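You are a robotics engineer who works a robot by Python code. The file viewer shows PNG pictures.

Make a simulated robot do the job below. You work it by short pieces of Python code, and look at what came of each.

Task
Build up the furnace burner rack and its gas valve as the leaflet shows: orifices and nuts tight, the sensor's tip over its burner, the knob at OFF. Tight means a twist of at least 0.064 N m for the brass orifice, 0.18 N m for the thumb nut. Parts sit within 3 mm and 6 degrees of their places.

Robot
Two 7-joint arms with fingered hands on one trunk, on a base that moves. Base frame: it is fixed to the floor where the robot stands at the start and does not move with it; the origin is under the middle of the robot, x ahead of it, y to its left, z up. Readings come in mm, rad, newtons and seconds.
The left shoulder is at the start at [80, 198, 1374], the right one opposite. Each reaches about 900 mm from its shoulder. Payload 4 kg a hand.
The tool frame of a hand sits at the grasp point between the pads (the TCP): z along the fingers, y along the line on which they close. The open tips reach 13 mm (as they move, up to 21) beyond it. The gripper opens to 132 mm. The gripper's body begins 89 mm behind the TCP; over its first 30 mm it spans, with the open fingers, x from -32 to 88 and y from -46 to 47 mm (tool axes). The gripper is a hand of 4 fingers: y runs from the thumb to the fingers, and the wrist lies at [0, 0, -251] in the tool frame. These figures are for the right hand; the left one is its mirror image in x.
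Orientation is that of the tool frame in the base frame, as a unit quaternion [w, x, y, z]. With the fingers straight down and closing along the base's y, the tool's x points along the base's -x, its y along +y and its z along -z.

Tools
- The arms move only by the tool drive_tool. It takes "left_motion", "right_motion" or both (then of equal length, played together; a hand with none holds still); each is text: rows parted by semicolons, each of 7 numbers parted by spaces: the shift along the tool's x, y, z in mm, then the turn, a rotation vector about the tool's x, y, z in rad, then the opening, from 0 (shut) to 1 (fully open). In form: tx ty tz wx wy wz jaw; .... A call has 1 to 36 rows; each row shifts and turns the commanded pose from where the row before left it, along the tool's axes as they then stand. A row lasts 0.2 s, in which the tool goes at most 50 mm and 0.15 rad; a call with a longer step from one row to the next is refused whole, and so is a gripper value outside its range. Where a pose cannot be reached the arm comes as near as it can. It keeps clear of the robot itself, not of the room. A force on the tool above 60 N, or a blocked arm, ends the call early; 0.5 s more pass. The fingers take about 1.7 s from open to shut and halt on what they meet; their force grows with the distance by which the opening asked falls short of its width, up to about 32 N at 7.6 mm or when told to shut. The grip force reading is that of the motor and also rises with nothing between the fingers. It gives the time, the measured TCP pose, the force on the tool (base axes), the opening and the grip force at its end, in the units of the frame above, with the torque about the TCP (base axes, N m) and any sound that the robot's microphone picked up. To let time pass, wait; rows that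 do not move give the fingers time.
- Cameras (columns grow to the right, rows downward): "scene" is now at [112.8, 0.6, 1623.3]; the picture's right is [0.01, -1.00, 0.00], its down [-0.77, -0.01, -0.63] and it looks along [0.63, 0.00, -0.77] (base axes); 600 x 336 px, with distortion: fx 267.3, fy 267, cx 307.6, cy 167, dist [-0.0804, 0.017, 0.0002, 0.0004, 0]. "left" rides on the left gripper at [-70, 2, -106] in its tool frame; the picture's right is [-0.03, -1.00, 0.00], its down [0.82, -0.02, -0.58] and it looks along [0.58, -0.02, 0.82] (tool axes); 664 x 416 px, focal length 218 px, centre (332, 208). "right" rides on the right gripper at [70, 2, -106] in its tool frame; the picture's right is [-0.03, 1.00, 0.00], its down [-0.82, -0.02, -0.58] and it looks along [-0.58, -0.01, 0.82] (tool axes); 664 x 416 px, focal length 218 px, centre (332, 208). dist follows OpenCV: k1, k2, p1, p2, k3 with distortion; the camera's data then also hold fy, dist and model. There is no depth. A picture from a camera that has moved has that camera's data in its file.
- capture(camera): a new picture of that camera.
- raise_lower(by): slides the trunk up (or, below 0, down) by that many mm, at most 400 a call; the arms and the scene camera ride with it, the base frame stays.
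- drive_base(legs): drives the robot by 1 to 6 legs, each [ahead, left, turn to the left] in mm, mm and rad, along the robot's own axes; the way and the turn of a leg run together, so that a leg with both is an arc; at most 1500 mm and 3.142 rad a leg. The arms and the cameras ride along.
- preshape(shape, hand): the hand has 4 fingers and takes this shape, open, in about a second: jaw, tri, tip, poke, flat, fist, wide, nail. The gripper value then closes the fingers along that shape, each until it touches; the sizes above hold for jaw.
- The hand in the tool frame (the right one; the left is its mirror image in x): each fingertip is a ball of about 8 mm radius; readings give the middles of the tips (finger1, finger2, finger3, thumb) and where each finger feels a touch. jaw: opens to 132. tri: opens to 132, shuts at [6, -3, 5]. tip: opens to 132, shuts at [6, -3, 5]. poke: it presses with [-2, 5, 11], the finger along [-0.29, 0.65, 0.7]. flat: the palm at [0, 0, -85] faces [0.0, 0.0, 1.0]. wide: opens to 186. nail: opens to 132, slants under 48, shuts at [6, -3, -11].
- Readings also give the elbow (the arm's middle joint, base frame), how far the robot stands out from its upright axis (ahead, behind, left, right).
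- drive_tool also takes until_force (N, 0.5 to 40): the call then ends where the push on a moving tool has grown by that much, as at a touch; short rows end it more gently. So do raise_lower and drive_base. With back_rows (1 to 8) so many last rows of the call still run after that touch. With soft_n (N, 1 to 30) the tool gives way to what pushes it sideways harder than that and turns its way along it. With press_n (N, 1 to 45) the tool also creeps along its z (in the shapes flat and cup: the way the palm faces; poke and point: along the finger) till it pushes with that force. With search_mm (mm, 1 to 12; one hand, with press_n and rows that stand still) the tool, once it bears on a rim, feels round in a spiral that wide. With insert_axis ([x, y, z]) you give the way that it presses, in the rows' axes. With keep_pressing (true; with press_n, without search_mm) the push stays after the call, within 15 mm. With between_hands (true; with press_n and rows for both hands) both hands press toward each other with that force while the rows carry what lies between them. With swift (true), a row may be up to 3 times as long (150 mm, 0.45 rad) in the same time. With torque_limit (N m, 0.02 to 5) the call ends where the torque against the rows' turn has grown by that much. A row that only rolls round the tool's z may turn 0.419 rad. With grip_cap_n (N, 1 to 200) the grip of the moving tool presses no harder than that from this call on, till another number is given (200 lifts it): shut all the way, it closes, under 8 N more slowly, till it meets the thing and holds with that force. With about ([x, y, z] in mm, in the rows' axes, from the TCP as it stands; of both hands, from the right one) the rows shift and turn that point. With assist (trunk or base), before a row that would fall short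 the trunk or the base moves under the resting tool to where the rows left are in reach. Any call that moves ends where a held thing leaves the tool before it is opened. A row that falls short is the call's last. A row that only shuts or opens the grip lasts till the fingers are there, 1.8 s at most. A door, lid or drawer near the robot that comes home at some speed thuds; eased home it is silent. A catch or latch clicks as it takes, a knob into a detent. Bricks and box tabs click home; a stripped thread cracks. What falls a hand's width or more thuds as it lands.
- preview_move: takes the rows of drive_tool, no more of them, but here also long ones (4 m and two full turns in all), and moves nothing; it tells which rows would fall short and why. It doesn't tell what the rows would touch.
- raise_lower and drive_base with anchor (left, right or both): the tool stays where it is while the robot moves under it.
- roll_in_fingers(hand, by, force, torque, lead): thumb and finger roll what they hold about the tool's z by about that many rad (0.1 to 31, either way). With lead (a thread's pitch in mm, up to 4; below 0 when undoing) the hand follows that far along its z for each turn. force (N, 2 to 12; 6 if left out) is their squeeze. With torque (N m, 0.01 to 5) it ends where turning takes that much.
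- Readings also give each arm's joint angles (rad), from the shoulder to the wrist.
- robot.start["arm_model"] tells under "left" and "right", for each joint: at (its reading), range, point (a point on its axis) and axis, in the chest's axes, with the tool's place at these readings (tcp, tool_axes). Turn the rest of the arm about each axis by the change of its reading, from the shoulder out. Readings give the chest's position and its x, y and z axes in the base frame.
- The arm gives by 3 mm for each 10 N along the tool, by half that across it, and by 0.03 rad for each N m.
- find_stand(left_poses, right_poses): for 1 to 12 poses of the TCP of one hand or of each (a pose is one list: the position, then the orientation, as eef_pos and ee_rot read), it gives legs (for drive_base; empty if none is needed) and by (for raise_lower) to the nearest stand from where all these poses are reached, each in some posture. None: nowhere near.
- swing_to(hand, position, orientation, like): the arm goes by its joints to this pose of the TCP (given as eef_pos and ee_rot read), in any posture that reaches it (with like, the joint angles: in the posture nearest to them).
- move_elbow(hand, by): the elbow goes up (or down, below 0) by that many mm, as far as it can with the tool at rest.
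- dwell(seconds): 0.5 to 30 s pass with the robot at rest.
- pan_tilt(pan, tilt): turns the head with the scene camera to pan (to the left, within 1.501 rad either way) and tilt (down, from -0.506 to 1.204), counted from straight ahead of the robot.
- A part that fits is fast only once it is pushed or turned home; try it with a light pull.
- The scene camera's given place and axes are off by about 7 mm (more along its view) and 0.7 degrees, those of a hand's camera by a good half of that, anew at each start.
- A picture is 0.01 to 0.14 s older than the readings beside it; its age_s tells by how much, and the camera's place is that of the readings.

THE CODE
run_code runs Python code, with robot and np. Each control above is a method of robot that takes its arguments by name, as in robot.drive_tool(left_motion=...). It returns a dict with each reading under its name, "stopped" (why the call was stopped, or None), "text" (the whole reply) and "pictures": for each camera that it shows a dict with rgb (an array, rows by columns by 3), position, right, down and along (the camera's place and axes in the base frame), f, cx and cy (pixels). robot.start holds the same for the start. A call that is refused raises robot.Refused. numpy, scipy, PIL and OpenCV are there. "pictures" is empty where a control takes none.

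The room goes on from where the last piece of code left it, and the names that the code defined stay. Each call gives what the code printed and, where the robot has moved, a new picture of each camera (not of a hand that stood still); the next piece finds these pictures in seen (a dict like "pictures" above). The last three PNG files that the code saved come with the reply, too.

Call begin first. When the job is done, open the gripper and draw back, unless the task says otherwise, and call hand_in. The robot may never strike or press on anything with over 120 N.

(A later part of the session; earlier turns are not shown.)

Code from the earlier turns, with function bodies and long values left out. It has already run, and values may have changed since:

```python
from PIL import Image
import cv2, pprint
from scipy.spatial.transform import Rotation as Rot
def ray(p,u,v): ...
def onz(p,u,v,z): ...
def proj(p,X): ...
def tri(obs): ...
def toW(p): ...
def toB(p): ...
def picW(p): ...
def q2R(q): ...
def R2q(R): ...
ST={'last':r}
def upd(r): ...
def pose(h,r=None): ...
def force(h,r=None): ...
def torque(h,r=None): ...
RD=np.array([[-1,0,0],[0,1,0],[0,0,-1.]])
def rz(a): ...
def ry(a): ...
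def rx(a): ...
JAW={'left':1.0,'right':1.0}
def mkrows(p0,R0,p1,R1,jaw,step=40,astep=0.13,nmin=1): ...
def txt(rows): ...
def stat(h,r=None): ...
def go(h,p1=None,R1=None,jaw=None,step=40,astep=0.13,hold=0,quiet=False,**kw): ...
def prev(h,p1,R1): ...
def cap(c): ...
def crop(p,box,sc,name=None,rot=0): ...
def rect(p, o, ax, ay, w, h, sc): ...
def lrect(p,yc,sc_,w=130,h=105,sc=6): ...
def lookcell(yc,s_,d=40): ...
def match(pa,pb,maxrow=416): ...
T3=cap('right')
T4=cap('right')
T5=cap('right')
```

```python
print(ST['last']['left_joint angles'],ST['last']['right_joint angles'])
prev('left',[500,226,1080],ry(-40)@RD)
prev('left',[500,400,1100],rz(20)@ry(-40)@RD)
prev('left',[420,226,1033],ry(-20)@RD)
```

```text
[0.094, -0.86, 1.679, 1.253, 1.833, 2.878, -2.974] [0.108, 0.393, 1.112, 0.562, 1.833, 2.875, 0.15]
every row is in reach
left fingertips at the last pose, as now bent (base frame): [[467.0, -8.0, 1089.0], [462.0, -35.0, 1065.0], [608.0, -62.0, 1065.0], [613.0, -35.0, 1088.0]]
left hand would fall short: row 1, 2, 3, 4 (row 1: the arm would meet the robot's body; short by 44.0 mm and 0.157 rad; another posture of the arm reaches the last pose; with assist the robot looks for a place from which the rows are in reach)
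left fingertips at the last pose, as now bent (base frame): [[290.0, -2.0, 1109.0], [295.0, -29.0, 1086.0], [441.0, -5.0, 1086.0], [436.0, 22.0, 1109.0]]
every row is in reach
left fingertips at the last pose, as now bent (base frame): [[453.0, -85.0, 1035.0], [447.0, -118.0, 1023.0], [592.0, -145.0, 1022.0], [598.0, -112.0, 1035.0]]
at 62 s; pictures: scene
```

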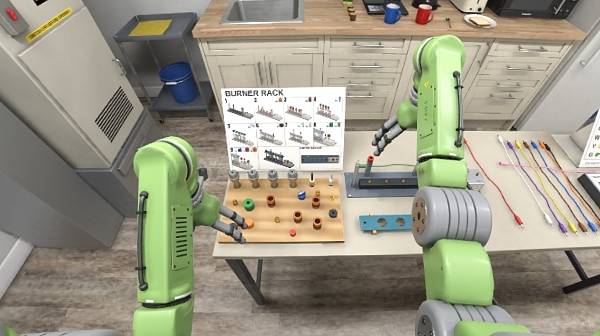

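```python
go('left',[500,226,1080],ry(-40)@RD)
prev('left',[500,226,1080],ry(-40)@rz(150)@RD)
go('left',[500,226,1080],ry(-40)@rz(150)@RD); print(ST['last']['left_joint angles'])
prev('left',[430,500,1130],rz(40)@ry(-50)@rz(170)@RD)
```

```text
left t 64.0 p [ 502.1  226.6 1081.4] z [ 0.645  0.005 -0.764] y [-0.003  1.     0.003] F [-0.   0.1 -0.2] T [ 0.03  0.02 -0.05] w 132.0 g 0.2 stop None
every row is in reach
left fingertips at the last pose, as now bent (base frame): [[584.0, -87.0, 1041.0], [606.0, -67.0, 1061.0], [491.0, 13.0, 1109.0], [469.0, -7.0, 1089.0]]
left t 68.6 p [ 498.9  224.2 1078.9] z [ 0.64  -0.003 -0.768] y [-0.385 -0.867 -0.318] F [0.5 0.4 0.4] T [-0.01 -0.    0.02] w 132.0 g 0.0 stop None
[0.108, -0.325, 0.684, 2.112, 2.428, 2.222, 0.188]
every row is in reach
left fingertips at the last pose, as now bent (base frame): [[322.0, -36.0, 1104.0], [316.0, -13.0, 1131.0], [181.0, -70.0, 1151.0], [187.0, -93.0, 1124.0]]
at 69 s; pictures: scene, left
```

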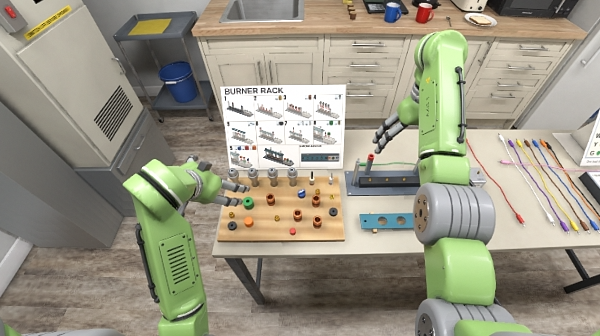

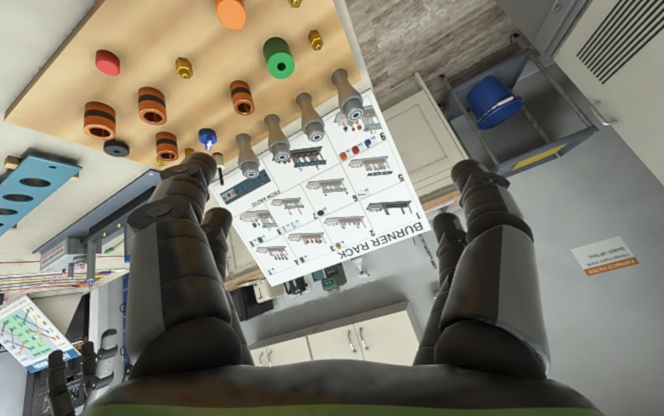

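```python
go('left',[430,480,1150],rz(40)@ry(-50)@rz(170)@RD)
go('right',[540,-200,1090],RD)
r=upd(robot.drive_base(legs=[[110,0,0]])); stat('right')
r=upd(robot.raise_lower(by=-60)); stat('right')
r=upd(robot.preshape(shape='tip',hand='right')); print(r['text'])
```

```text
left t 70.7 p [ 430.8  481.9 1151. ] z [ 0.592  0.492 -0.638] y [ 0.545 -0.828 -0.132] F [ 0.4 -0.2  1.1] T [ 0.   -0.02  0.01] w 132.0 g 0.0 stop None
right t 72.3 p [ 537.6 -199.  1091.4] z [ 0.  0. -1.] y [0.005 1.    0.   ] F [-0.2 -0.1  0.1] T [-0.02 -0.04  0.05] w 132.0 g 0.0 stop None
right t 74.2 p [ 648.2 -199.8 1090.6] z [-0.001 -0.002 -1.   ] y [ 0.005  1.    -0.002] F [-0.7  0.3 -0.3] T [-0.01 -0.03 -0.01] w 132.0 g 0.0 stop None
right t 75.5 p [ 645.7 -199.8 1032. ] z [-0.001 -0.002 -1.   ] y [ 0.005  1.    -0.002] F [ 0.9 -0.5 -0.1] T [-0.03  0.05  0.05] w 132.0 g 0.1 stop None
time_s: 76.4
left_eef_pos: [293.2, 47.3, 1091.5]
left_ee_rot: [-0.385, 0.525, 0.737, 0.182]
left_force: [-0.5, 0.0, -0.8]
left_ft_torque: [0.01, -0.01, 0.0]
left_grip_width: 132.0
left_gripper_force: 0.2
left_shape: jaw
left_fingertips: [[-18.3, 74.3, 4.9], [18.8, 74.0, 5.2], [18.6, -74.3, 5.2], [-17.6, -74.5, 5.1]]
left_joint angles: [0.667, -0.215, 0.634, 2.173, 2.393, 2.117, 0.682]
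left_elbow: [475.9, -292.3, 1013.2]
right_eef_pos: [981.6, 25.5, 1031.7]
right_ee_rot: [0.0, -0.636, 0.772, -0.001]
right_force: [0.4, -0.3, 0.6]
right_ft_torque: [-0.06, 0.03, 0.0]
right_grip_width: 132.0
right_gripper_force: 0.1
right_shape: tip
right_fingertips: [[17.7, 74.0, 5.0], [-17.9, 73.9, 4.7], [-17.7, -74.9, 5.5], [17.7, -74.2, 4.7]]
right_joint angles: [0.007, -0.009, 1.531, 0.531, 1.873, 2.831, 0.302]
right_elbow: [925.9, -258.3, 1175.5]
trunk travel left (down, up): [-722.0, 118.0]
robot x, y, heading: [686.8, -464.7, 1.388]
stands out: [593.0, 275.0, 562.0, 284.0]
chest position: [686.2, -462.5, 1313.8]
chest axes: [[0.1841, 0.9829, -0.0018], [-0.9829, 0.1841, -0.0004], [0.0, 0.0018, 1.0]]
head pan, tilt: [0.0, 0.901]
at 76 s; pictures: scene, right, left
```

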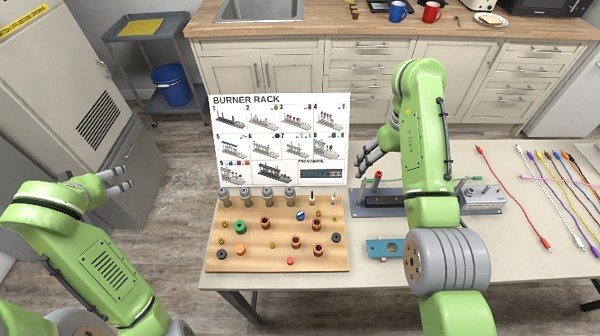

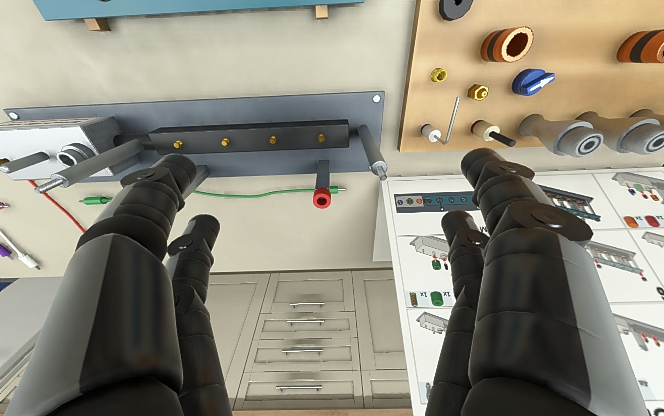

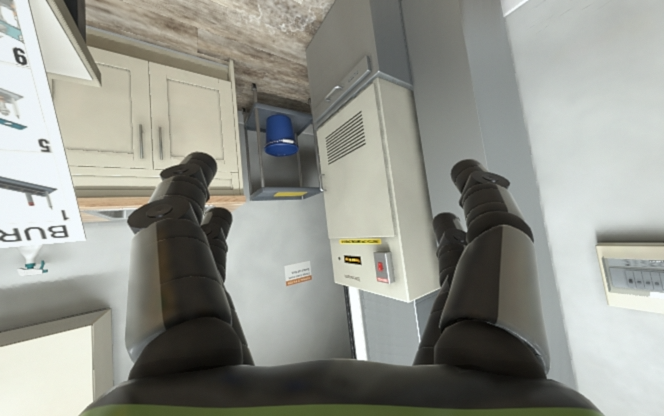

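```python
ims=[]
for sh in ('tip','nail','tri','jaw'):
    upd(robot.preshape(shape=sh,hand='right')); row=[]
    for j in (0.5,0.3,0.2,0.1,0.0):
        r=upd(robot.drive_tool(right_motion='0 0 0 0 0 0 %f'%j)); print(sh,j,r['right_grip_width'],r['right_gripper_force'],r['right_fingertips'])
        if j in(0.2,0.0): row.append(cap('right')['rgb'])
    ims.append(np.hstack(row))
Image.fromarray(np.vstack(ims)).save('a.png')
JAW['right']=0
```

```text
tip 0.5 66.2 0.0 [[17.6, 40.6, 4.5], [-18.6, 40.9, 5.6], [-17.3, -40.9, 5.3], [17.6, -40.9, 4.1]]
tip 0.3 38.4 0.1 [[17.7, 26.8, 4.7], [-18.2, 27.8, 5.3], [-17.6, -28.5, 4.3], [17.8, -27.4, 5.6]]
tip 0.2 24.2 0.0 [[18.5, 18.5, 4.0], [-17.6, 18.0, 5.2], [-18.1, -17.2, 4.7], [17.4, -19.1, 4.9]]
tip 0.1 11.3 0.0 [[17.2, 9.2, 2.8], [-17.9, 8.7, 4.2], [-18.5, -9.7, 4.1], [18.1, -11.4, 3.4]]
tip 0.0 0.0 32.2 [[17.6, 4.9, 5.5], [-18.3, 5.4, 5.2], [-17.8, -4.4, 4.9], [17.8, -4.4, 4.3]]
nail 0.5 66.5 0.0 [[18.3, 35.4, 1.6], [-18.0, 35.1, 1.1], [-18.1, -34.7, 1.5], [17.8, -37.8, 1.9]]
nail 0.3 43.6 0.1 [[18.0, 26.7, -11.3], [-18.3, 25.9, -10.5], [-18.6, -26.7, -10.8], [18.1, -30.9, -7.2]]
nail 0.2 24.9 0.1 [[18.3, 19.8, -11.1], [-17.9, 19.5, -10.9], [-18.1, -20.6, -10.3], [17.5, -20.5, -11.7]]
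nail 0.1 11.1 0.0 [[17.5, 13.8, -10.6], [-17.9, 13.9, -11.5], [-18.3, -14.0, -10.6], [17.3, -14.1, -10.7]]
nail 0.0 0.0 32.1 [[17.8, 4.7, -11.2], [-18.3, 5.2, -11.8], [-18.0, -5.4, -11.8], [17.6, -5.8, -12.0]]
tri 0.5 65.6 0.1 [[18.6, 39.5, 4.9], [-18.1, 39.5, 4.5], [-17.9, -40.8, 5.2], [18.8, -40.2, 4.9]]
tri 0.3 38.6 0.2 [[18.1, 26.4, 4.6], [-17.9, 27.0, 5.3], [-17.9, -27.6, 5.1], [17.9, -27.0, 5.0]]
tri 0.2 26.6 0.1 [[17.4, 20.3, 4.7], [-18.1, 20.3, 5.1], [-18.5, -19.6, 4.9], [18.8, -21.2, 4.9]]
tri 0.1 13.5 0.0 [[17.9, 14.7, 4.9], [-18.3, 13.8, 5.4], [-18.2, -12.7, 5.0], [18.0, -13.8, 4.7]]
tri 0.0 0.2 31.8 [[18.2, 5.3, 5.1], [-18.8, 5.3, 5.6], [-17.4, -4.8, 5.4], [17.6, -5.2, 4.4]]
jaw 0.5 65.5 0.1 [[18.0, 39.7, 4.9], [-18.0, 40.0, 4.8], [-18.4, -40.2, 4.9], [18.1, -41.8, 5.2]]
jaw 0.3 38.5 0.0 [[18.3, 27.4, 4.6], [-18.1, 27.1, 5.1], [-18.2, -26.8, 4.8], [17.7, -28.1, 5.4]]
jaw 0.2 24.7 0.0 [[18.8, 18.9, 6.2], [-17.5, 20.2, 4.6], [-18.1, -20.1, 5.4], [17.5, -20.3, 4.7]]
jaw 0.1 13.4 0.0 [[17.7, 12.5, 3.6], [-18.0, 12.6, 3.9], [-18.4, -13.3, 5.6], [18.3, -13.0, 4.8]]
jaw 0.0 0.1 31.4 [[17.3, 4.6, 4.0], [-18.3, 5.2, 5.3], [-17.9, -5.1, 5.0], [18.1, -4.8, 3.7]]
at 107 s; pictures: scene, right, a.png
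```

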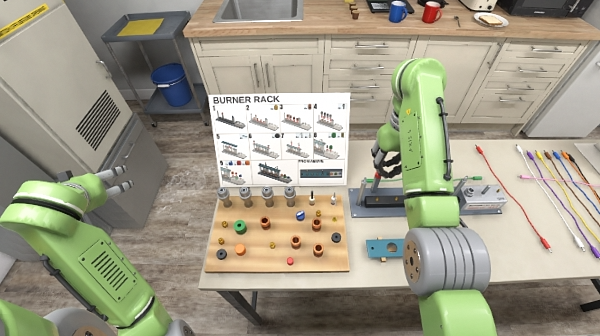

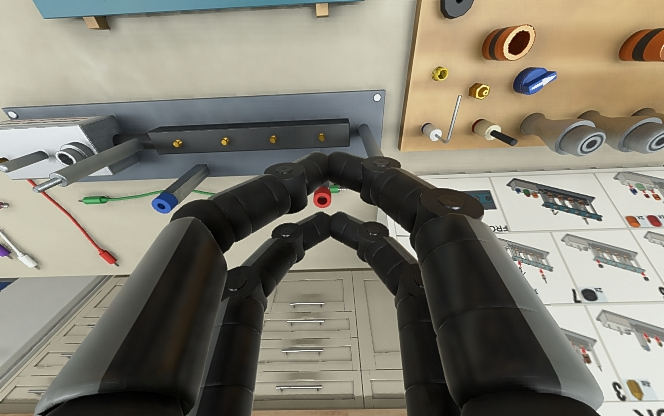

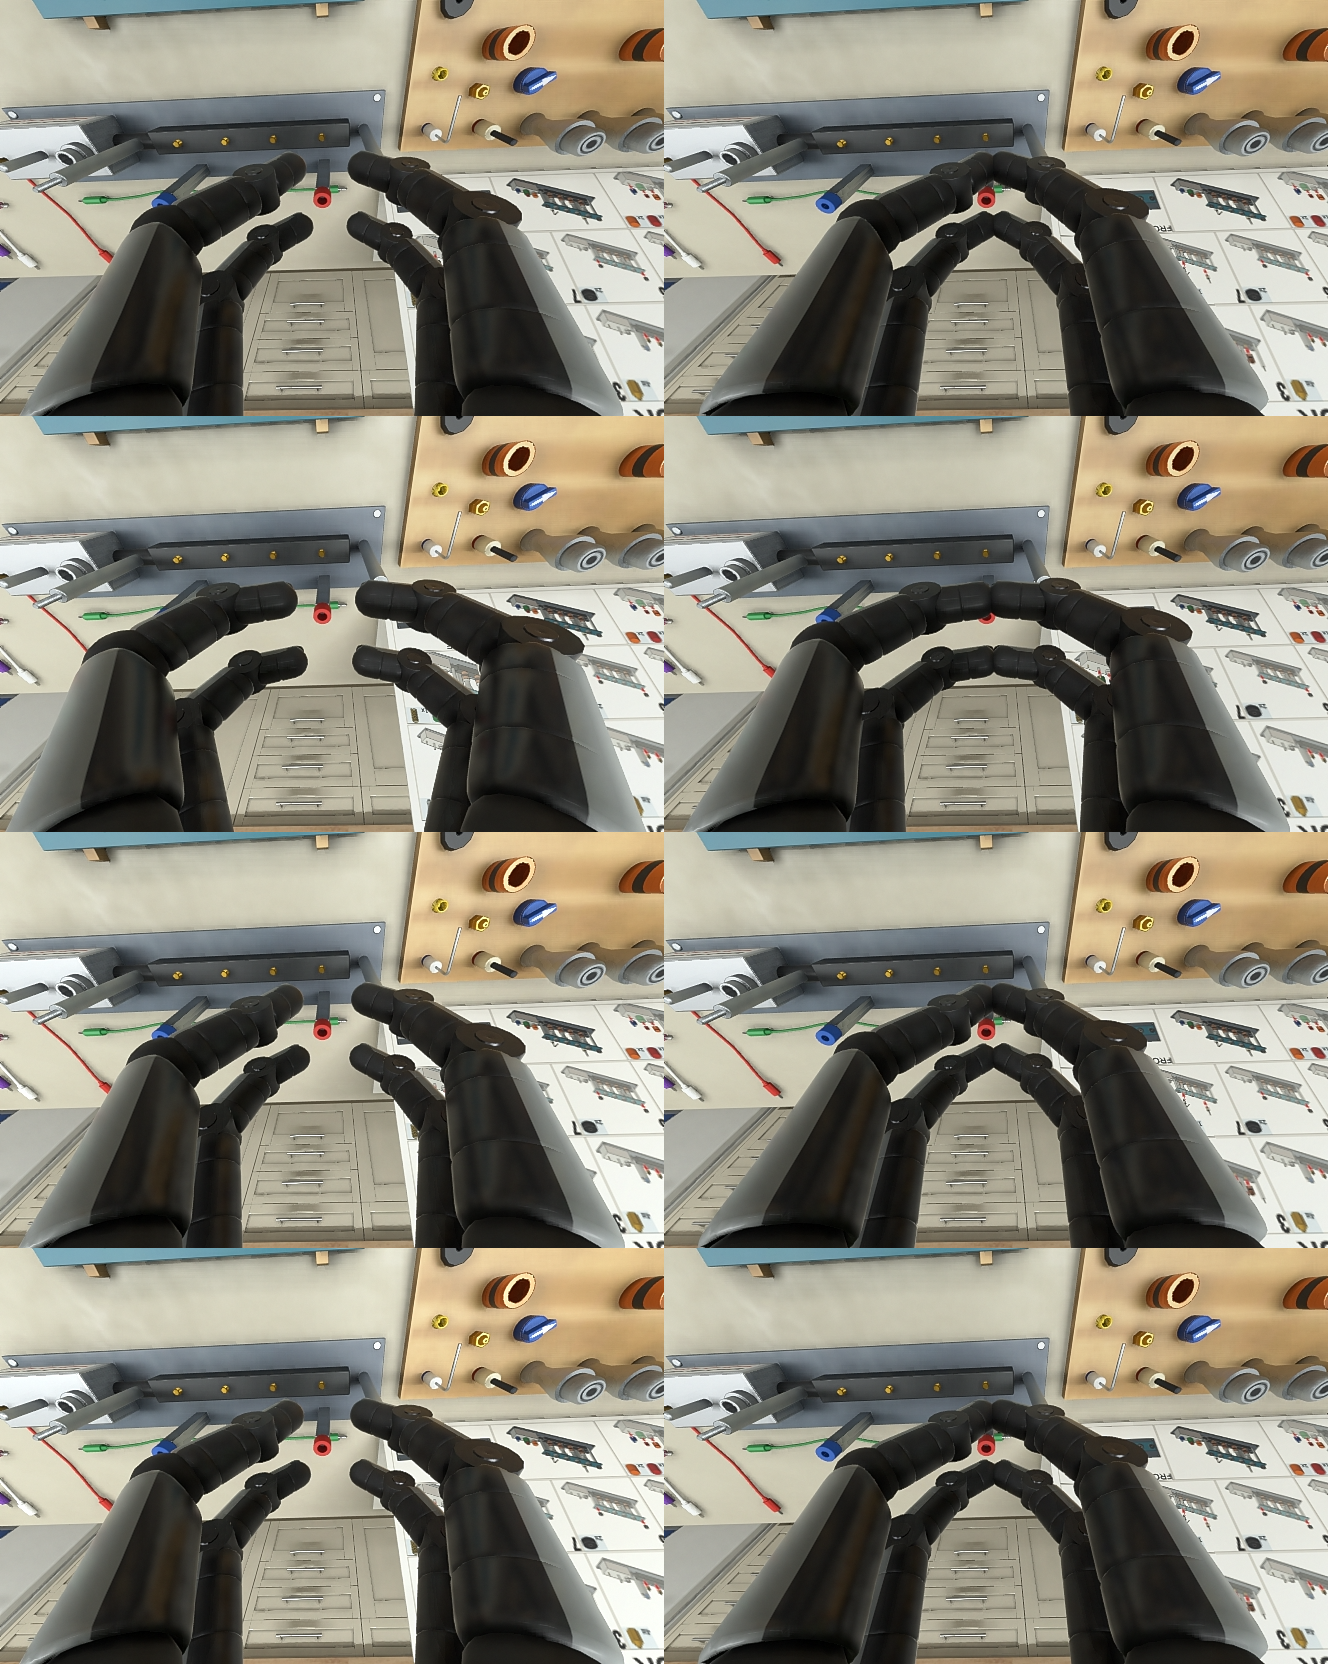

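```python
upd(robot.preshape(shape='tip',hand='right')); JAW['right']=1
go('right',[620,-100,1010],RD,jaw=1)
ref=cap('right')
def shift(a,b,box=(200,10,470,140)):
    A=cv2.cvtColor(a['rgb'],cv2.COLOR_RGB2GRAY).astype('f')[box[1]:box[3],box[0]:box[2]];B=cv2.cvtColor(b['rgb'],cv2.COLOR_RGB2GRAY).astype('f')[box[1]:box[3],box[0]:box[2]]
    W=np.eye(2,3,dtype='f'); cc,W=cv2.findTransformECC(A,B,W,cv2.MOTION_TRANSLATION); return W[:,2]
for d in ([20,0,0],[-20,0,0],[0,20,0],[0,-20,0],[0,0,-20],[3,0,0],[0,3,0]):
    d=np.array(d,float)
    upd(robot.drive_tool(right_motion=txt([[*d,0,0,0,1]])))
    r=upd(robot.drive_tool(right_motion=txt([[*(-d),0,0,0,1]])))
    p=cap('right'); a=shift(ref,p)
    r2=upd(robot.dwell(seconds=1)); p2=cap('right')
    print(d,pose('right',r)[0],pose('right',r2)[0],Rot.from_matrix(pose('right')[1]@RD.T).as_rotvec()*1000,a,shift(ref,p2),r['right_joint angles'],r['chest position'])
```

```text
right t 109.4 p [ 619.8  -99.2 1011.4] z [-0.001 -0.002 -1.   ] y [-0.001  1.    -0.002] F [ 0.6 -0.5  0.7] T [-0.01 -0.03 -0.03] w 131.5 g 0.0 stop None
[20.  0.  0.] [ 621.526  -99.287 1010.1  ] [ 621.581  -99.582 1010.5  ] [-0.261  2.817  0.659] [-0.692 -1.075] [-0.621 -0.954] [-0.222, -0.106, 1.497, 0.66, 1.885, 2.819, 0.534] [684.7, -461.7, 1315.6]
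[-20.   0.   0.] [ 620.425 -101.019 1010.7  ] [ 620.739 -101.062 1010.7  ] [-0.261  2.817  0.659] [ 0.147 -0.002] [ 0.345 -0.313] [-0.218, -0.117, 1.529, 0.627, 1.927, 2.773, 0.572] [685.2, -462.6, 1316.0]
[ 0. 20.  0.] [ 619.94  -100.601 1009.1  ] [ 620.162 -100.153 1009.3  ] [0.    0.    2.197] [-0.102  1.746] [-0.018  1.622] [-0.22, -0.127, 1.531, 0.637, 1.923, 2.779, 0.569] [686.2, -463.7, 1315.0]
[  0. -20.   0.] [ 618.497  -99.955 1010.   ] [ 618.177 -100.422 1010.   ] [1.277 1.538 2.197] [0.475 1.621] [0.393 2.21 ] [-0.22, -0.127, 1.531, 0.637, 1.915, 2.786, 0.564] [683.6, -462.7, 1316.3]
[  0.   0. -20.] [ 618.491 -100.465 1009.4  ] [ 618.159 -100.324 1009.7  ] [1.277 1.538 2.197] [0.28  2.504] [-0.048  2.847] [-0.222, -0.129, 1.524, 0.648, 1.911, 2.791, 0.559] [684.1, -462.7, 1316.3]
[3. 0. 0.] [ 620.21  -100.958 1008.5  ] [ 620.192 -100.859 1008.8  ] [1.277 1.538 2.197] [0.662 1.078] [0.47  0.834] [-0.218, -0.119, 1.518, 0.642, 1.911, 2.791, 0.557] [684.1, -462.8, 1316.3]
[0. 3. 0.] [ 619.529 -100.576 1009.2  ] [ 619.67  -100.245 1009.2  ] [1.277 1.538 2.197] [0.602 1.477] [0.623 0.845] [-0.22, -0.124, 1.518, 0.648, 1.911, 2.791, 0.557] [684.1, -463.0, 1316.3]
at 126 s; pictures: scene, right
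```

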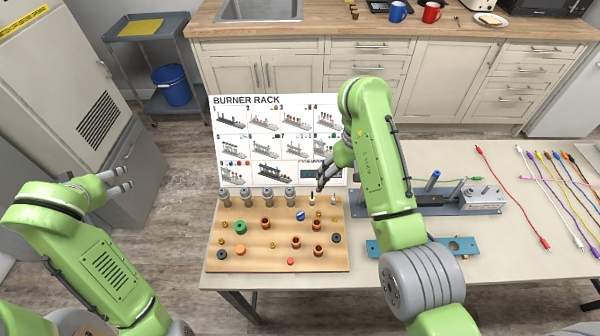

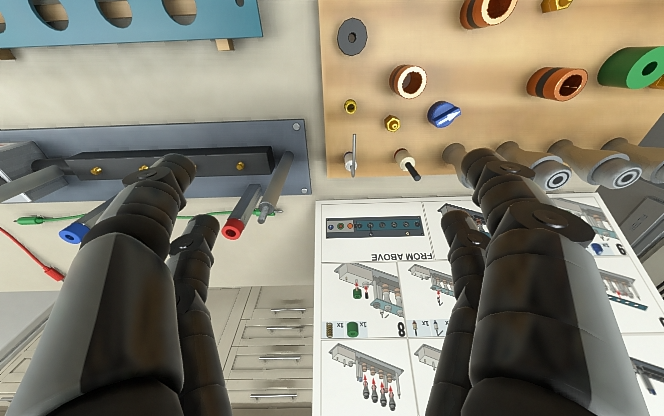

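```python
def view(h='right',wait=0.6):
    r=upd(robot.dwell(seconds=wait)); p=cap(h); p['tp'],p['tR']=pose(h,r); return p
CV=[]
def camoff(R): return R@np.array([70,2,-106.])
plan=[([640,-60,990],0,0,0),([660,40,990],0,-10,0),([600,-160,1000],30,0,0),([620,-200,1000],60,0,0),([620,-140,1000],90,0,0),([600,-100,1000],90,0,15),([580,-80,990],120,0,0),([560,-60,990],150,0,0),([600,-40,990],175,0,0),
      ([620,-120,1010],100,0,0),([620,-120,1020],45,-20,0),([600,-100,990],0,15,0),([640,-50,1000],-30,0,0),([620,-50,990],-60,0,0),([600,-80,990],-90,0,0),([600,-120,1000],-90,0,-15),([580,-140,1000],-120,0,0),([620,-200,1020],-60,-15,0),([640,-260,1010],0,0,0)]
for p_,a,b,c in plan:
    R=rx(c)@ry(b)@rz(a)@RD
    go('right',p_,R,quiet=True); v=view(); CV.append(v)
    print(a,b,c,v['tp'].round(1),np.degrees(np.linalg.norm(Rot.from_matrix(v['tR']@R.T).as_rotvec())).round(1),(v['tR'].T@(v['position']-v['tp'])).round(2),(v['tR'].T@v['along']).round(4),ST['last']['stopped'])
```

```text
0 0 0 [641.8 -61.  989.9] 0.4 [  70.78    2.22 -107.34] [-0.577 -0.015  0.817] None
0 -10 0 [660.2  40.7 991.1] 0.3 [  71.48    3.99 -107.99] [-0.578 -0.016  0.816] None
30 0 0 [ 597.2 -159.2 1000.7] 0.4 [  68.66    3.12 -107.32] [-0.576 -0.016  0.817] None
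60 0 0 [ 620.6 -202.3  999. ] 0.2 [  68.6     2.09 -107.78] [-0.578 -0.015  0.816] None
90 0 0 [ 621.2 -137.7 1001. ] 0.5 [  69.06    2.9  -106.07] [-0.578 -0.013  0.816] None
90 0 15 [ 600.1 -102.5 1001. ] 0.5 [  68.81    3.41 -105.93] [-0.578 -0.017  0.816] None
120 0 0 [579.5 -80.1 988.3] 0.5 [  66.95    2.04 -108.82] [-0.577 -0.015  0.816] None
150 0 0 [560.5 -58.5 989.2] 0.3 [  68.49    0.51 -106.51] [-0.576 -0.014  0.817] None
175 0 0 [601.2 -39.1 991.7] 0.1 [  68.78    1.02 -106.42] [-0.58  -0.014  0.815] None
100 0 0 [ 619.6 -121.5 1009.5] 0.2 [  67.36    4.27 -106.69] [-0.577 -0.014  0.817] None
45 -20 0 [ 618.5 -119.5 1019.9] 0.2 [  69.04    2.55 -106.65] [-0.578 -0.015  0.816] None
0 15 0 [ 600.6 -100.7  990.4] 0.4 [  71.83    3.46 -107.09] [-0.576 -0.013  0.818] None
-30 0 0 [ 640.   -48.3 1000.5] 0.5 [  70.69    0.9  -107.18] [-0.576 -0.013  0.817] None
-60 0 0 [619.9 -51.6 989.8] 0.5 [  72.54    1.12 -106.64] [-0.578 -0.014  0.816] None
-90 0 0 [599.  -80.2 990.8] 0.3 [  72.43    1.56 -107.58] [-0.577 -0.014  0.817] None
-90 0 -15 [ 602.2 -119.   998.3] 0.5 [  70.8    -0.58 -107.61] [-0.575 -0.012  0.818] None
-120 0 0 [ 578.  -140.2  999.8] 0.3 [  69.33    1.11 -108.38] [-0.576 -0.017  0.818] None
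-60 -15 0 [ 619.8 -200.8 1021.1] 0.4 [  70.94    3.17 -106.73] [-0.576 -0.014  0.818] None
0 0 0 [ 639.5 -259.3 1008.4] 0.3 [  69.39    2.63 -106.8 ] [-0.576 -0.017  0.817] None
at 167 s; pictures: scene, right
```

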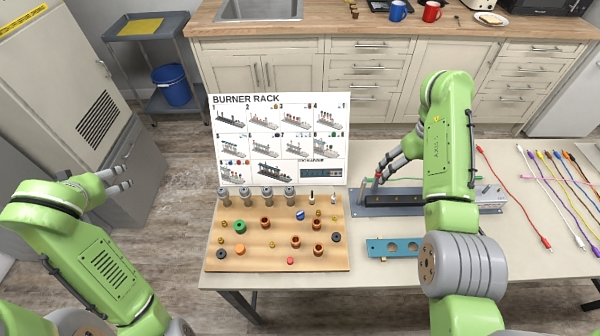

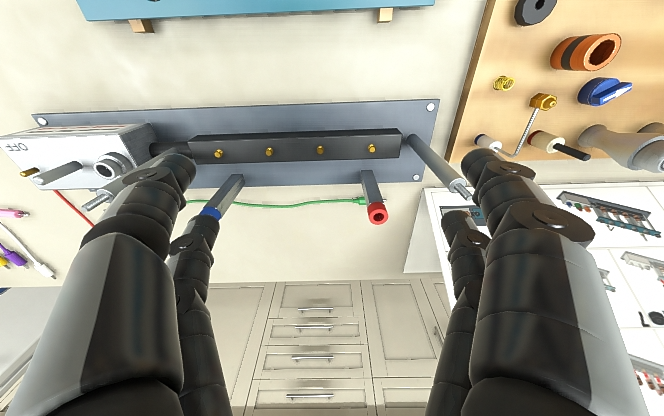

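```python
from scipy.optimize import least_squares
from scipy.sparse import lil_matrix
stack=np.array([v['rgb'].mean(2) for v in CV])
fm=(np.percentile(stack,90,axis=0)<135)&(stack.std(0)<32)
fm=cv2.morphologyEx(fm.astype('u1'),cv2.MORPH_CLOSE,np.ones((15,15),'u1')); fm=cv2.dilate(fm,np.ones((13,13),'u1'))
FMASK=(1-fm)*255
sift=cv2.SIFT_create(contrastThreshold=0.015)
feats=[]
for v in CV:
    g=cv2.resize(cv2.cvtColor(v['rgb'],cv2.COLOR_RGB2GRAY),None,fx=2,fy=2,interpolation=cv2.INTER_CUBIC)
    k,d=sift.detectAndCompute(g,cv2.resize(FMASK,None,fx=2,fy=2))
    feats.append((np.array([((a.pt[0]+0.5-0.25)/2-0.5,(a.pt[1]+0.5-0.25)/2-0.5,a.size/2) for a in k]),d))
print([len(f[0]) for f in feats])
par={}
def find(a):
    while par.setdefault(a,a)!=a: a=par[a]
    return a
for i in range(len(CV)):
    for j in range(i+1,len(CV)):
        for m,n in cv2.BFMatcher().knnMatch(feats[i][1],feats[j][1],k=2):
            if m.distance<0.7*n.distance:
                a=feats[i][0][m.queryIdx];b=feats[j][0][m.trainIdx]
                if a[2]>10 or b[2]>10: continue
                X,e=tri([(CV[i],*a[:2]),(CV[j],*b[:2])])
                dist=np.linalg.norm(X-CV[i]['position'])
                if (X-CV[i]['position'])@CV[i]['along']>100 and max(e)<4+dist*0.008 and -50<X[2]<1300 and dist<3000:
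                    par[find((i,m.queryIdx))]=find((j,m.trainIdx))
tr={}
for a in list(par): tr.setdefault(find(a),[]).append(a)
tracks=[]
for t in tr.values():
    if len(t)>=3 and len(set(a[0] for a in t))==len(t):
        obs=[(CV[i],*feats[i][0][k][:2]) for i,k in t]; X,e=tri(obs)
        if max(e)<6+0.01*np.linalg.norm(X-obs[0][0]['position']): tracks.append((X,[(i,*feats[i][0][k][:2]) for i,k in t]))
print(len(tracks),np.bincount([o[0] for t in tracks for o in t[1]]))
print(np.histogram([t[0][2] for t in tracks],[-100,100,700,800,830,870,950,1200])[0])
Image.fromarray(np.vstack([np.hstack([CV[4*i+j]['rgb'][:300:2,::2] for j in range(4)]) for i in range(4)])).save('a.png')
```

```text
[4605, 5607, 6035, 7195, 5698, 5580, 7269, 7637, 5461, 5783, 6439, 3917, 6392, 6997, 5837, 6363, 5866, 6961, 3775]
1031 [315 249 278 241 265 288 209 110  79 300 285 240 282 176 207 164  77 114  54]
[ 86  85  13  62 305 306 174]
at 167 s; pictures: a.png
```

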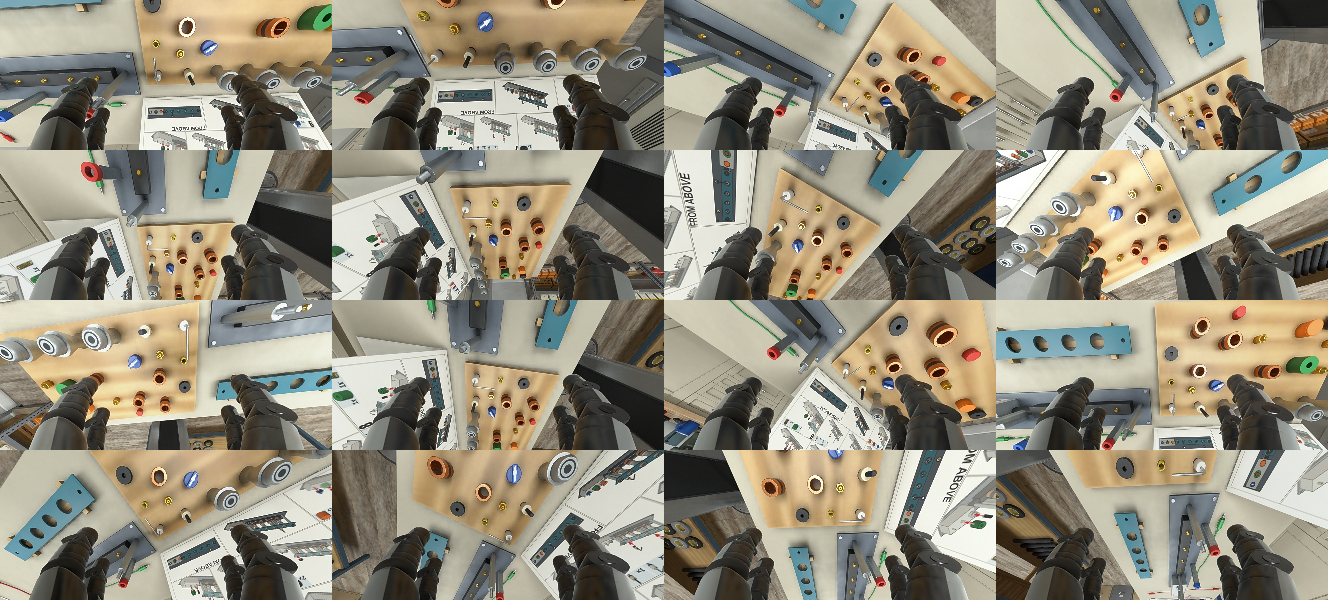

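```python
def camR(p):
    R=np.c_[p['right'],p['down'],p['along']]; U,_,V=np.linalg.svd(R); return U@V
nV=len(CV); nP=len(tracks)
oi=np.array([o[0] for t in tracks for o in t[1]]); op=np.array([k for k,t in enumerate(tracks) for o in t[1]]); ouv=np.array([o[1:] for t in tracks for o in t[1]])
C0=np.array([v['position'] for v in CV]); R0=np.array([camR(v) for v in CV])
TP=np.array([v['tp'] for v in CV]); TR=np.array([v['tR'] for v in CV])
HE_R0=Rot.from_matrix(np.array([a.T@b for a,b in zip(TR,R0)])).mean().as_matrix(); HE_t0=np.mean([a.T@(c-t) for a,c,t in zip(TR,C0,TP)],0)
print(HE_R0,HE_t0)
def unpack(x):
    he=x[:9]; c=x[9:9+6*nV].reshape(nV,6); X=x[9+6*nV:].reshape(-1,3)
    return he,C0+c[:,:3],R0@Rot.from_rotvec(c[:,3:]/1000).as_matrix(),X
def res(x,w):
    he,C,R,X=unpack(x)
    q=np.einsum('nji,nj->ni',R[oi],X[op]-C[oi]); f=217.5+he[6]
    uv=np.c_[332+he[7]+f*q[:,0]/q[:,2],208+he[8]+f*q[:,1]/q[:,2]]
    r1=((uv-ouv)*w[:,None]/0.35).ravel()
    HR=HE_R0@Rot.from_rotvec(he[3:6]/1000).as_matrix(); Ht=HE_t0+he[:3]
    Rt=R@HR.T; pt=C-Rt@Ht
    r2=np.c_[(pt-TP)/0.8,Rot.from_matrix(np.transpose(TR,(0,2,1))@Rt).as_rotvec()/0.0025].ravel()
    return np.r_[r1,r2,he[6:9]/np.array([0.5,0.5,0.5])]
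x0=np.r_[np.zeros(9+6*nV),np.array([t[0] for t in tracks]).ravel()]
nO=len(oi); J=lil_matrix((2*nO+6*nV+3,len(x0)),dtype=int)
for k in range(nO):
    J[2*k:2*k+2,6:9]=1; J[2*k:2*k+2,9+6*oi[k]:15+6*oi[k]]=1; b=9+6*nV+3*op[k]; J[2*k:2*k+2,b:b+3]=1
for i in range(nV):
    J[2*nO+6*i:2*nO+6*i+6,:6]=1; J[2*nO+6*i:2*nO+6*i+6,9+6*i:15+6*i]=1
J[-3:,6:9]=1
from scipy.optimize._numdiff import approx_derivative, group_columns
import scipy.sparse as sp, scipy.sparse.linalg as spl
J=J.tocsr(); grp=group_columns(J)
w=np.ones(nO); x=x0.copy()
for it in range(14):
    Jn=approx_derivative(lambda x:res(x,w),x,sparsity=(J,grp),method='2-point',abs_step=1e-4); rr=res(x,w)
    H=(Jn.T@Jn+1e-5*sp.eye(len(x))).tocsc(); x=x-spl.spsolve(H,Jn.T@rr)
    e=np.linalg.norm(res(x,np.ones(nO))[:2*nO].reshape(-1,2),axis=1)*0.35
    w=1/np.sqrt(1+(e/0.5)**2)
    if it>3: w=w*(e<2.5)+1e-3
    print(it,np.median(e).round(3),x[:9])
he,C,R,X=unpack(x)
HE_R=HE_R0@Rot.from_rotvec(he[3:6]/1000).as_matrix(); HE_t=HE_t0+he[:3]
Rt=R@HE_R.T; pt=C-Rt@HE_t
print(HE_R,HE_t)
print(np.c_[pt-TP,Rot.from_matrix(Rt@np.transpose(TR,(0,2,1))).as_rotvec()*1000, pt-(C0-R0@HE_R0.T@HE_t0), Rot.from_matrix(Rt@np.transpose(R0@HE_R0.T,(0,2,1))).as_rotvec()*1000].round(1))
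```

```text
[[-0.025 -0.816 -0.577]
 [ 1.    -0.021 -0.015]
 [-0.    -0.577  0.817]] [  69.787    2.184 -107.133]
0 0.435 [-4.08  -1.841 10.296 -2.244 -3.25   4.11   2.437 -2.881  1.03 ]
1 0.221 [-6.31   0.035 14.541  3.019  1.352  0.219  0.348 -1.07  -0.323]
2 0.183 [-6.536  0.419 14.895  3.585  1.84  -0.476  0.127 -0.809 -0.427]
3 0.177 [-6.595  0.523 14.971  3.805  1.978 -0.706  0.08  -0.746 -0.45 ]
4 0.173 [-6.612  0.557 14.981  3.9    2.074 -0.845  0.065 -0.721 -0.457]
5 0.169 [-6.617  0.572 15.009  3.934  2.148 -0.913  0.056 -0.704 -0.465]
6 0.17 [-6.62   0.589 15.044  3.957  2.139 -0.964  0.051 -0.701 -0.47 ]
7 0.17 [-6.615  0.598 15.066  3.962  2.139 -0.983  0.05  -0.697 -0.475]
8 0.17 [-6.611  0.602 15.07   3.957  2.152 -1.002  0.052 -0.694 -0.476]
9 0.17 [-6.61   0.603 15.085  3.977  2.176 -1.017  0.049 -0.689 -0.482]
10 0.169 [-6.608  0.605 15.096  3.986  2.19  -1.028  0.047 -0.685 -0.486]
11 0.169 [-6.607  0.607 15.105  3.991  2.202 -1.036  0.045 -0.683 -0.488]
12 0.169 [-6.604  0.607 15.11   3.992  2.208 -1.037  0.045 -0.682 -0.492]
13 0.168 [-6.593  0.606 15.116  3.986  2.213 -1.011  0.048 -0.68  -0.497]
[[-0.023 -0.819 -0.574]
 [ 1.    -0.02  -0.012]
 [-0.001 -0.574  0.819]] [ 63.194   2.79  -92.017]
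[[ 0.1  0.1  0.   0.8 -0.  -1.3  1.1  0.1 -0.2  0.3 -0.2  0.2]
 [-0.4 -0.5  0.8 -0.9  0.4 -0.3  1.4 -2.1  0.1 -0.8  1.5  1.4]
 [ 1.  -0.8 -0.3 -0.4 -0.2  0.2  0.5 -2.  -0.5  1.4 -0.1  0.3]
 [ 0.2 -0.1  0.4  1.3 -1.  -0.3 -0.6 -1.1 -0.4  0.3 -0.   0.3]
 [-0.1 -1.2 -1.3 -0.1  1.4 -1.7  0.8 -2.  -0.2 -0.9 -0.6 -1. ]
 [-0.4  0.1 -0.7  1.8 -1.1 -0.7  0.5 -1.2  0.1  0.2  0.4  0.7]
 [ 0.2  0.5  0.1  0.2 -1.4  1.9  1.5 -2.1 -1.7 -0.9 -0.4  0.2]
 [ 0.2  0.3  0.5 -1.6 -0.1  0.2  0.4 -1.7  1.2 -0.3  0.1  0.4]
 [-0.6 -0.3 -0.2 -0.3  0.5  1.2  0.7 -1.5  0.3 -0.2 -2.9  0.2]
 [-1.5  0.4  0.  -0.7  0.8 -0.2  1.1 -1.6  0.4 -0.8 -0.5  0. ]
 [ 0.3 -0.2  0.2 -0.  -0.3 -0.6 -0.2 -1.   0.5 -2.   0.1  1. ]
 [ 0.2 -0.   0.4  1.4  1.1  0.5  2.4 -1.4  0.   0.7 -0.5 -0.9]
 [ 0.4 -0.5  0.7  1.2 -0.1 -1.1  1.7 -0.1  0.7 -1.5  0.8  0.3]
 [-0.1  0.6 -0.7 -2.3 -0.6  1.5  2.1 -1.2 -0.2 -1.3 -1.1 -0.7]
 [ 0.9  1.2 -0.6  1.  -1.4 -2.6  1.4 -1.4 -1.   1.2  0.5 -1.5]
 [-1.   0.4  0.5  1.8 -0.6  1.   1.5 -1.   0.5 -0.7  1.1 -0.8]
 [ 0.1 -0.6  0.5 -1.2  0.1 -0.8  1.4 -1.  -0.7 -3.7 -1.1 -0.7]
 [ 0.1  0.3  0.  -1.6  2.3  1.2 -0.2 -1.4  0.5 -1.9  0.8 -1.1]
 [ 0.3  0.2 -0.4 -2.   0.3  0.8  0.1  0.   0.   1.2 -1.  -0. ]]
at 167 s; pictures: none, as the robot has not moved
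```

```python
CB=(pt-(C0-R0@HE_R0.T@HE_t0)).mean(0); print(CB)
CX,CY=332+he[7],208+he[8]
def mkcam(rgb,tp,tR,**k):
    Rc=tR@HE_R
    return dict(rgb=rgb,position=tp+tR@HE_t,right=Rc[:,0],down=Rc[:,1],along=Rc[:,2],f=217.5,cx=CX,cy=CY,tp=tp,tR=tR,**k)
def calib(p,r):
    tp,tR=pose('right',r)
    R2=camR(p)@HE_R0.T; t2=p['position']-R2@HE_t0+CB
    Rm=Rot.from_matrix(np.array([tR,R2])).mean().as_matrix()
    return mkcam(p['rgb'],(tp+t2)/2,Rm,dt=t2-tp,tips=np.array(r['right_fingertips']))
def view(wait=0.6):
    r=upd(robot.dwell(seconds=wait)); return calib(cap('right'),r)
V=[mkcam(CV[i]['rgb'],pt[i],Rt[i]) for i in range(nV)]
def projN(p,X):
    X=np.asarray(X,float)-p['position']; z=X@p['along']
    return np.stack([p['cx']+p['f']*(X@p['right'])/z,p['cy']+p['f']*(X@p['down'])/z],-1)
def top(p,z,x0,x1,y0,y1,sc=4,grid=10):
    im=rect(p,np.array([x1,y1,z],float),np.array([0,-1.,0]),np.array([-1.,0,0]),y1-y0,x1-x0,sc).copy()
    if grid:
        for x in range(int(np.ceil(x0/grid))*grid,int(x1),grid):
            v=int(round((x1-x)*sc)); cv2.line(im,(0,v),(8,v),(255,0,0),1)
            if x%(2*grid)==0: cv2.putText(im,str(x),(9,v+4),0,0.4,(255,0,0),1)
        for y in range(int(np.ceil(y0/grid))*grid,int(y1),grid):
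            u=int(round((y1-y)*sc)); cv2.line(im,(u,0),(u,8),(255,0,0),1)
            if y%(2*grid)==0: cv2.putText(im,str(y),(u-12,20),0,0.4,(255,0,0),1)
    return im
def save(im,n='a.png'): Image.fromarray(np.ascontiguousarray(im)).save(n)
good=[k for k in range(nP) if 440<X[k,0]<720 and -650<X[k,1]<270 and 780<X[k,2]<960 and len(tracks[k][1])>=4]
G=X[good]; print(G[np.argsort(G[:,1])].round(1)[:90])
save(np.vstack([CV[18]['rgb'],CV[11]['rgb']]))
```

```text
[ 0.921 -1.244 -0.028]
[[ 640.2 -477.5  875.6]
 [ 486.9 -434.1  831.5]
 [ 707.7 -400.1  865.3]
 [ 714.  -379.7  834.6]
 [ 710.5 -219.   921.7]
 [ 706.6 -216.9  904.9]
 [ 715.  -215.1  923.6]
 [ 542.1 -210.8  832.8]
 [ 542.2 -210.6  833.6]
 [ 540.6 -209.9  833.2]
 [ 666.3 -208.9  861.4]
 [ 720.  -205.8  915.8]
 [ 718.8 -205.   924.9]
 [ 540.9 -202.4  834.8]
 [ 542.5 -200.5  834.2]
 [ 483.6 -200.4  829.1]
 [ 548.8 -200.3  821.8]
 [ 548.7 -200.1  835.1]
 [ 484.  -200.   830.6]
 [ 486.  -199.8  828.3]
 [ 544.1 -196.3  828.7]
 [ 514.2 -180.2  843.5]
 [ 652.  -179.7  827.9]
 [ 653.5 -178.4  823.7]
 [ 661.2 -175.   850.9]
 [ 489.5 -166.2  833.5]
 [ 651.3 -148.6  821.6]
 [ 624.5 -146.6  827.4]
 [ 627.2 -143.3  826.6]
 [ 626.4 -142.2  821.8]
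 [ 717.2 -141.6  826.4]
 [ 717.  -139.2  825.5]
 [ 622.5 -135.4  821.1]
 [ 621.5 -134.6  825.3]
 [ 620.6 -133.5  822.9]
 [ 613.3  -99.9  835.7]
 [ 652.6  -96.6  829.5]
 [ 551.   -90.6  852.9]
 [ 663.2  -82.1  838.4]
 [ 539.   -81.   875.7]
 [ 543.2  -80.2  857.5]
 [ 560.1  -80.2  891.3]
 [ 618.6  -78.2  896. ]
 [ 663.5  -77.7  866.1]
 [ 618.1  -77.1  895.4]
 [ 660.7  -75.8  870.6]
 [ 541.7  -75.2  851.9]
 [ 667.3  -74.8  872.5]
 [ 544.2  -66.2  850.4]
 [ 543.5  -65.8  849.6]
 [ 507.7  -39.6  837.8]
 [ 620.3  -38.9  843.5]
 [ 619.7  -37.   850.8]
 [ 503.   -34.4  821.7]
 [ 628.5  -34.1  847.9]
 [ 627.2  -33.7  842.9]
 [ 573.   -32.1  872. ]
 [ 618.   -31.3  853.2]
 [ 590.2  -29.2  835.5]
 [ 506.3  -25.6  827.9]
 [ 502.2  -24.7  880.6]
 [ 578.7  -24.4  871.3]
 [ 502.5  -23.3  850.8]
 [ 590.3  -22.8  842.1]
 [ 667.5  -19.7  834.1]
 [ 568.1  -19.   854.3]
 [ 666.6  -14.4  870.6]
 [ 662.6  -11.9  866.5]
 [ 659.4   -7.3  866.7]
 [ 617.1   12.1  859.4]
 [ 617.3   16.5  860.2]
 [ 519.5   22.2  866.2]
 [ 616.5   23.5  860.1]
 [ 600.7   23.8  855.6]
 [ 615.3   25.   861. ]
 [ 612.    25.1  859.8]
 [ 611.6   25.2  860.4]
 [ 605.5   29.5  855.2]
 [ 505.4   30.5  846.7]
 [ 602.7   31.2  851. ]
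 [ 605.3   31.6  858.7]
 [ 525.2   34.   870.6]
 [ 609.9   34.1  859.6]
 [ 651.7   42.3  835.4]
 [ 478.7   48.1  844.2]
 [ 485.    50.   844.8]
 [ 478.4   55.3  848.8]
 [ 492.5   93.5  845.2]
 [ 518.5   96.4  853.5]
 [ 521.9   98.   858.4]]
at 167 s; pictures: a.png
```

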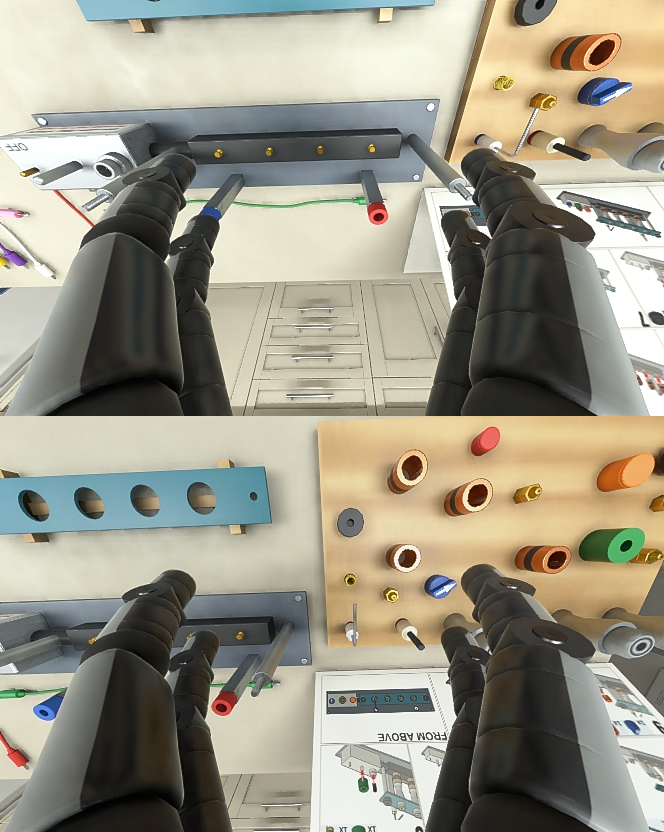

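```python
for n,a,b in [('lpost',(468,195),(255,277)),('red',(378,215),(222,291)),('stud1',(372,148),(239,220)),('screw',(430,107),(298,182)),('screw2',(417,178),(303,242)),('blue',(210,216),(43,296)),('nut',(536,4),(350,107)),('ign',(586,157),(421,229)),('traycorner',(451,163),(329,232))]:
    print(n,tri([(V[18],*a),(V[11],*b)]))
from scipy.ndimage import map_coordinates, gaussian_filter
def samp(p,uv):
    if 'sm' not in p: p['sm']=gaussian_filter(p['rgb'].astype('f'),(0.5,0.5,0))
    return np.stack([map_coordinates(p['sm'][...,c],[uv[...,1],uv[...,0]],order=3 if False else 1,mode='nearest') for c in range(3)],-1)
def circ(c,r,a): return np.stack([c[0]+r*np.cos(a),c[1]+r*np.sin(a),c[2]+0*a],-1)
def fitcircle(views,c0,r0,rng=(2.5,1.5,1.0,1.0),fixz=False,fixr=False,usemask=True,n=48,arc=None):
    x=np.r_[c0,r0].astype(float); a0=np.linspace(0,2*np.pi,n,endpoint=False)
    for g in rng:
        obs=[]
        for p in views:
            if (x[:3]-p['position'])@p['along']<40: continue
            a=a0
            if arc is not None:
                d=x[:2]-p['position'][:2]; rel=(a0-np.arctan2(d[1],d[0])+np.pi)%(2*np.pi)-np.pi
                a=a0[(np.abs(rel)>=np.radians(arc[0]))&(np.abs(rel)<=np.radians(arc[1]))]
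            uv=projN(p,circ(x[:3],x[3],a)); t=projN(p,circ(x[:3],x[3],a+0.01))-uv; t/=np.linalg.norm(t,axis=1)[:,None]; nn=np.c_[t[:,1],-t[:,0]]
            ok=(uv[:,0]>4)&(uv[:,0]<659)&(uv[:,1]>4)&(uv[:,1]<411)
            if usemask: ok&=FMASK[np.clip(uv[:,1],0,415).astype(int),np.clip(uv[:,0],0,663).astype(int)]>0
            if ok.sum()<len(a)*0.6: continue
            s_=np.arange(-g,g+0.01,0.1); q=uv[:,None]+s_[None,:,None]*nn[:,None]
            gr=np.linalg.norm(samp(p,q+0.5*nn[:,None])-samp(p,q-0.5*nn[:,None]),axis=-1)
            k=gr.argmax(1); wv=gr.max(1); ok&=(k>0)&(k<len(s_)-1)&(wv>6)
            if ok.sum()>3: obs.append((p,a[ok],(uv+s_[k][:,None]*nn)[ok],nn[ok]))
        if not obs: return x,9,0
        xs=x.copy()
        def f(y):
            return np.concatenate([((projN(p,circ(y[:3],y[3],a))-e)*nn).sum(1) for p,a,e,nn in obs]+[[(y[2]-c0[2])*(100 if fixz else 0.01),(y[3]-r0)*(100 if fixr else 0.01)]])
        s=least_squares(f,x,loss='soft_l1',f_scale=0.3); x=s.x
    return x,round(float(np.median(np.abs(s.fun))),2),len(obs)
def mosaic(views,c,half=20,sc=5,circles=(),usemask=True,maxn=12,cols=6):
    out=[]
    for i,p in enumerate(views):
        if (np.array(c)-p['position'])@p['along']<40: continue
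        u,v=proj(p,c)
        if not(5<u<659 and 5<v<411) or (usemask and FMASK[int(v),int(u)]==0): continue
        im=top(p,c[2],c[0]-half,c[0]+half,c[1]-half,c[1]+half,sc,0)
        for cc in circles:
            P_=circ(cc[:3],cc[3],np.linspace(0,6.283,24,endpoint=False)); o=p['position']; P_=o+(P_-o)*(c[2]-o[2])/(P_[:,2:]-o[2])
            for q in P_: cv2.circle(im,(int(round((c[1]+half-q[1])*sc)),int(round((c[0]+half-q[0])*sc))),1,(255,0,255),-1)
        cv2.drawMarker(im,(int(half*sc),int(half*sc)),(0,255,0),cv2.MARKER_CROSS,8,1); cv2.putText(im,str(i),(2,12),0,0.45,(255,0,0),1)
        out.append(im)
    out=out[:maxn]
    while len(out)%cols or not out: out.append(np.zeros((int(2*half*sc),int(2*half*sc),3),'u1'))
    return np.vstack([np.hstack(out[i:i+cols]) for i in range(0,len(out),cols)])
```

```text
lpost (array([ 664.03 , -157.111,  963.624]), [0.9, 0.9])
red (array([ 712.35 , -211.232,  921.87 ]), [0.9, 0.9])
stud1 (array([ 663.96 , -211.754,  857.984]), [0.2, 0.2])
screw (array([ 627.408, -142.889,  826.502]), [0.2, 0.2])
screw2 (array([ 713.927, -141.998,  831.001]), [2.8, 2.8])
blue (array([ 705.484, -378.383,  930.186]), [2.3, 2.3])
nut (array([543.774, -78.899, 846.067]), [0.1, 0.1])
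ign (array([661.792, -11.279, 898.885]), [0.7, 0.7])
traycorner (array([ 692.427, -105.362,  838.744]), [0.1, 0.1])
at 167 s; pictures: none, as the robot has not moved
```

```python
go('right',[600,-300,1030],RD)
def toolview(p,x=18,y0=-90,y1=90,z0=-90,z1=40,sc=4):
    q=mkcam(p['rgb'],np.zeros(3),np.eye(3))
    im=rect(q,np.array([x,y0,z0],float),np.array([0,1.,0]),np.array([0,0,1.]),y1-y0,z1-z0,sc)
    im=(255*(im/255.)**0.6).astype('u1')
    for y in range(int(np.ceil(y0/10))*10,y1,10):
        for z in range(int(np.ceil(z0/10))*10,z1,10):
            cv2.circle(im,(int((y-y0)*sc),int((z-z0)*sc)),2 if (y==0 or z==0) else 1,(255,0,0),-1)
    return im
ims=[]
for sh,js in (('tip',(0.25,0.1)),('nail',(0.25,0.1))):
    upd(robot.preshape(shape=sh,hand='right')); row=[]
    for j in js:
        go('right',jaw=j,quiet=True); v=view(); print(v['tips'],ST['last']['right_grip_width']); row.append(toolview(v))
    ims.append(np.hstack(row))
save(np.vstack(ims))
upd(robot.preshape(shape='tip',hand='right')); JAW['right']=1
```

```text
right t 167.8 p [ 602.1 -300.9 1028.4] z [ 0.004 -0.001 -1.   ] y [-0.002  1.    -0.001] F [ 0.2 -0.7 -0.3] T [0.01 0.02 0.03] w 131.5 g 0.1 stop None
[[ 18.2  23.6   5.4]
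 [-17.7  23.5   5.4]
 [-18.5 -23.6   4.8]
 [ 17.  -24.2   5.3]] 33.2
[[ 17.7  13.7   5.2]
 [-17.   15.1   4.5]
 [-17.8 -13.8   4.9]
 [ 18.2 -13.9   5.1]] 12.7
[[ 18.1  24.1 -11.3]
 [-17.4  25.5 -10.8]
 [-18.1 -23.6 -10. ]
 [ 18.  -24.8 -10.4]] 32.7
[[ 18.2  13.8 -11.1]
 [-18.   16.  -11.8]
 [-18.2 -13.7 -11.5]
 [ 17.3 -14.7 -11.3]] 13.1
at 181 s; pictures: scene, right, a.png
```

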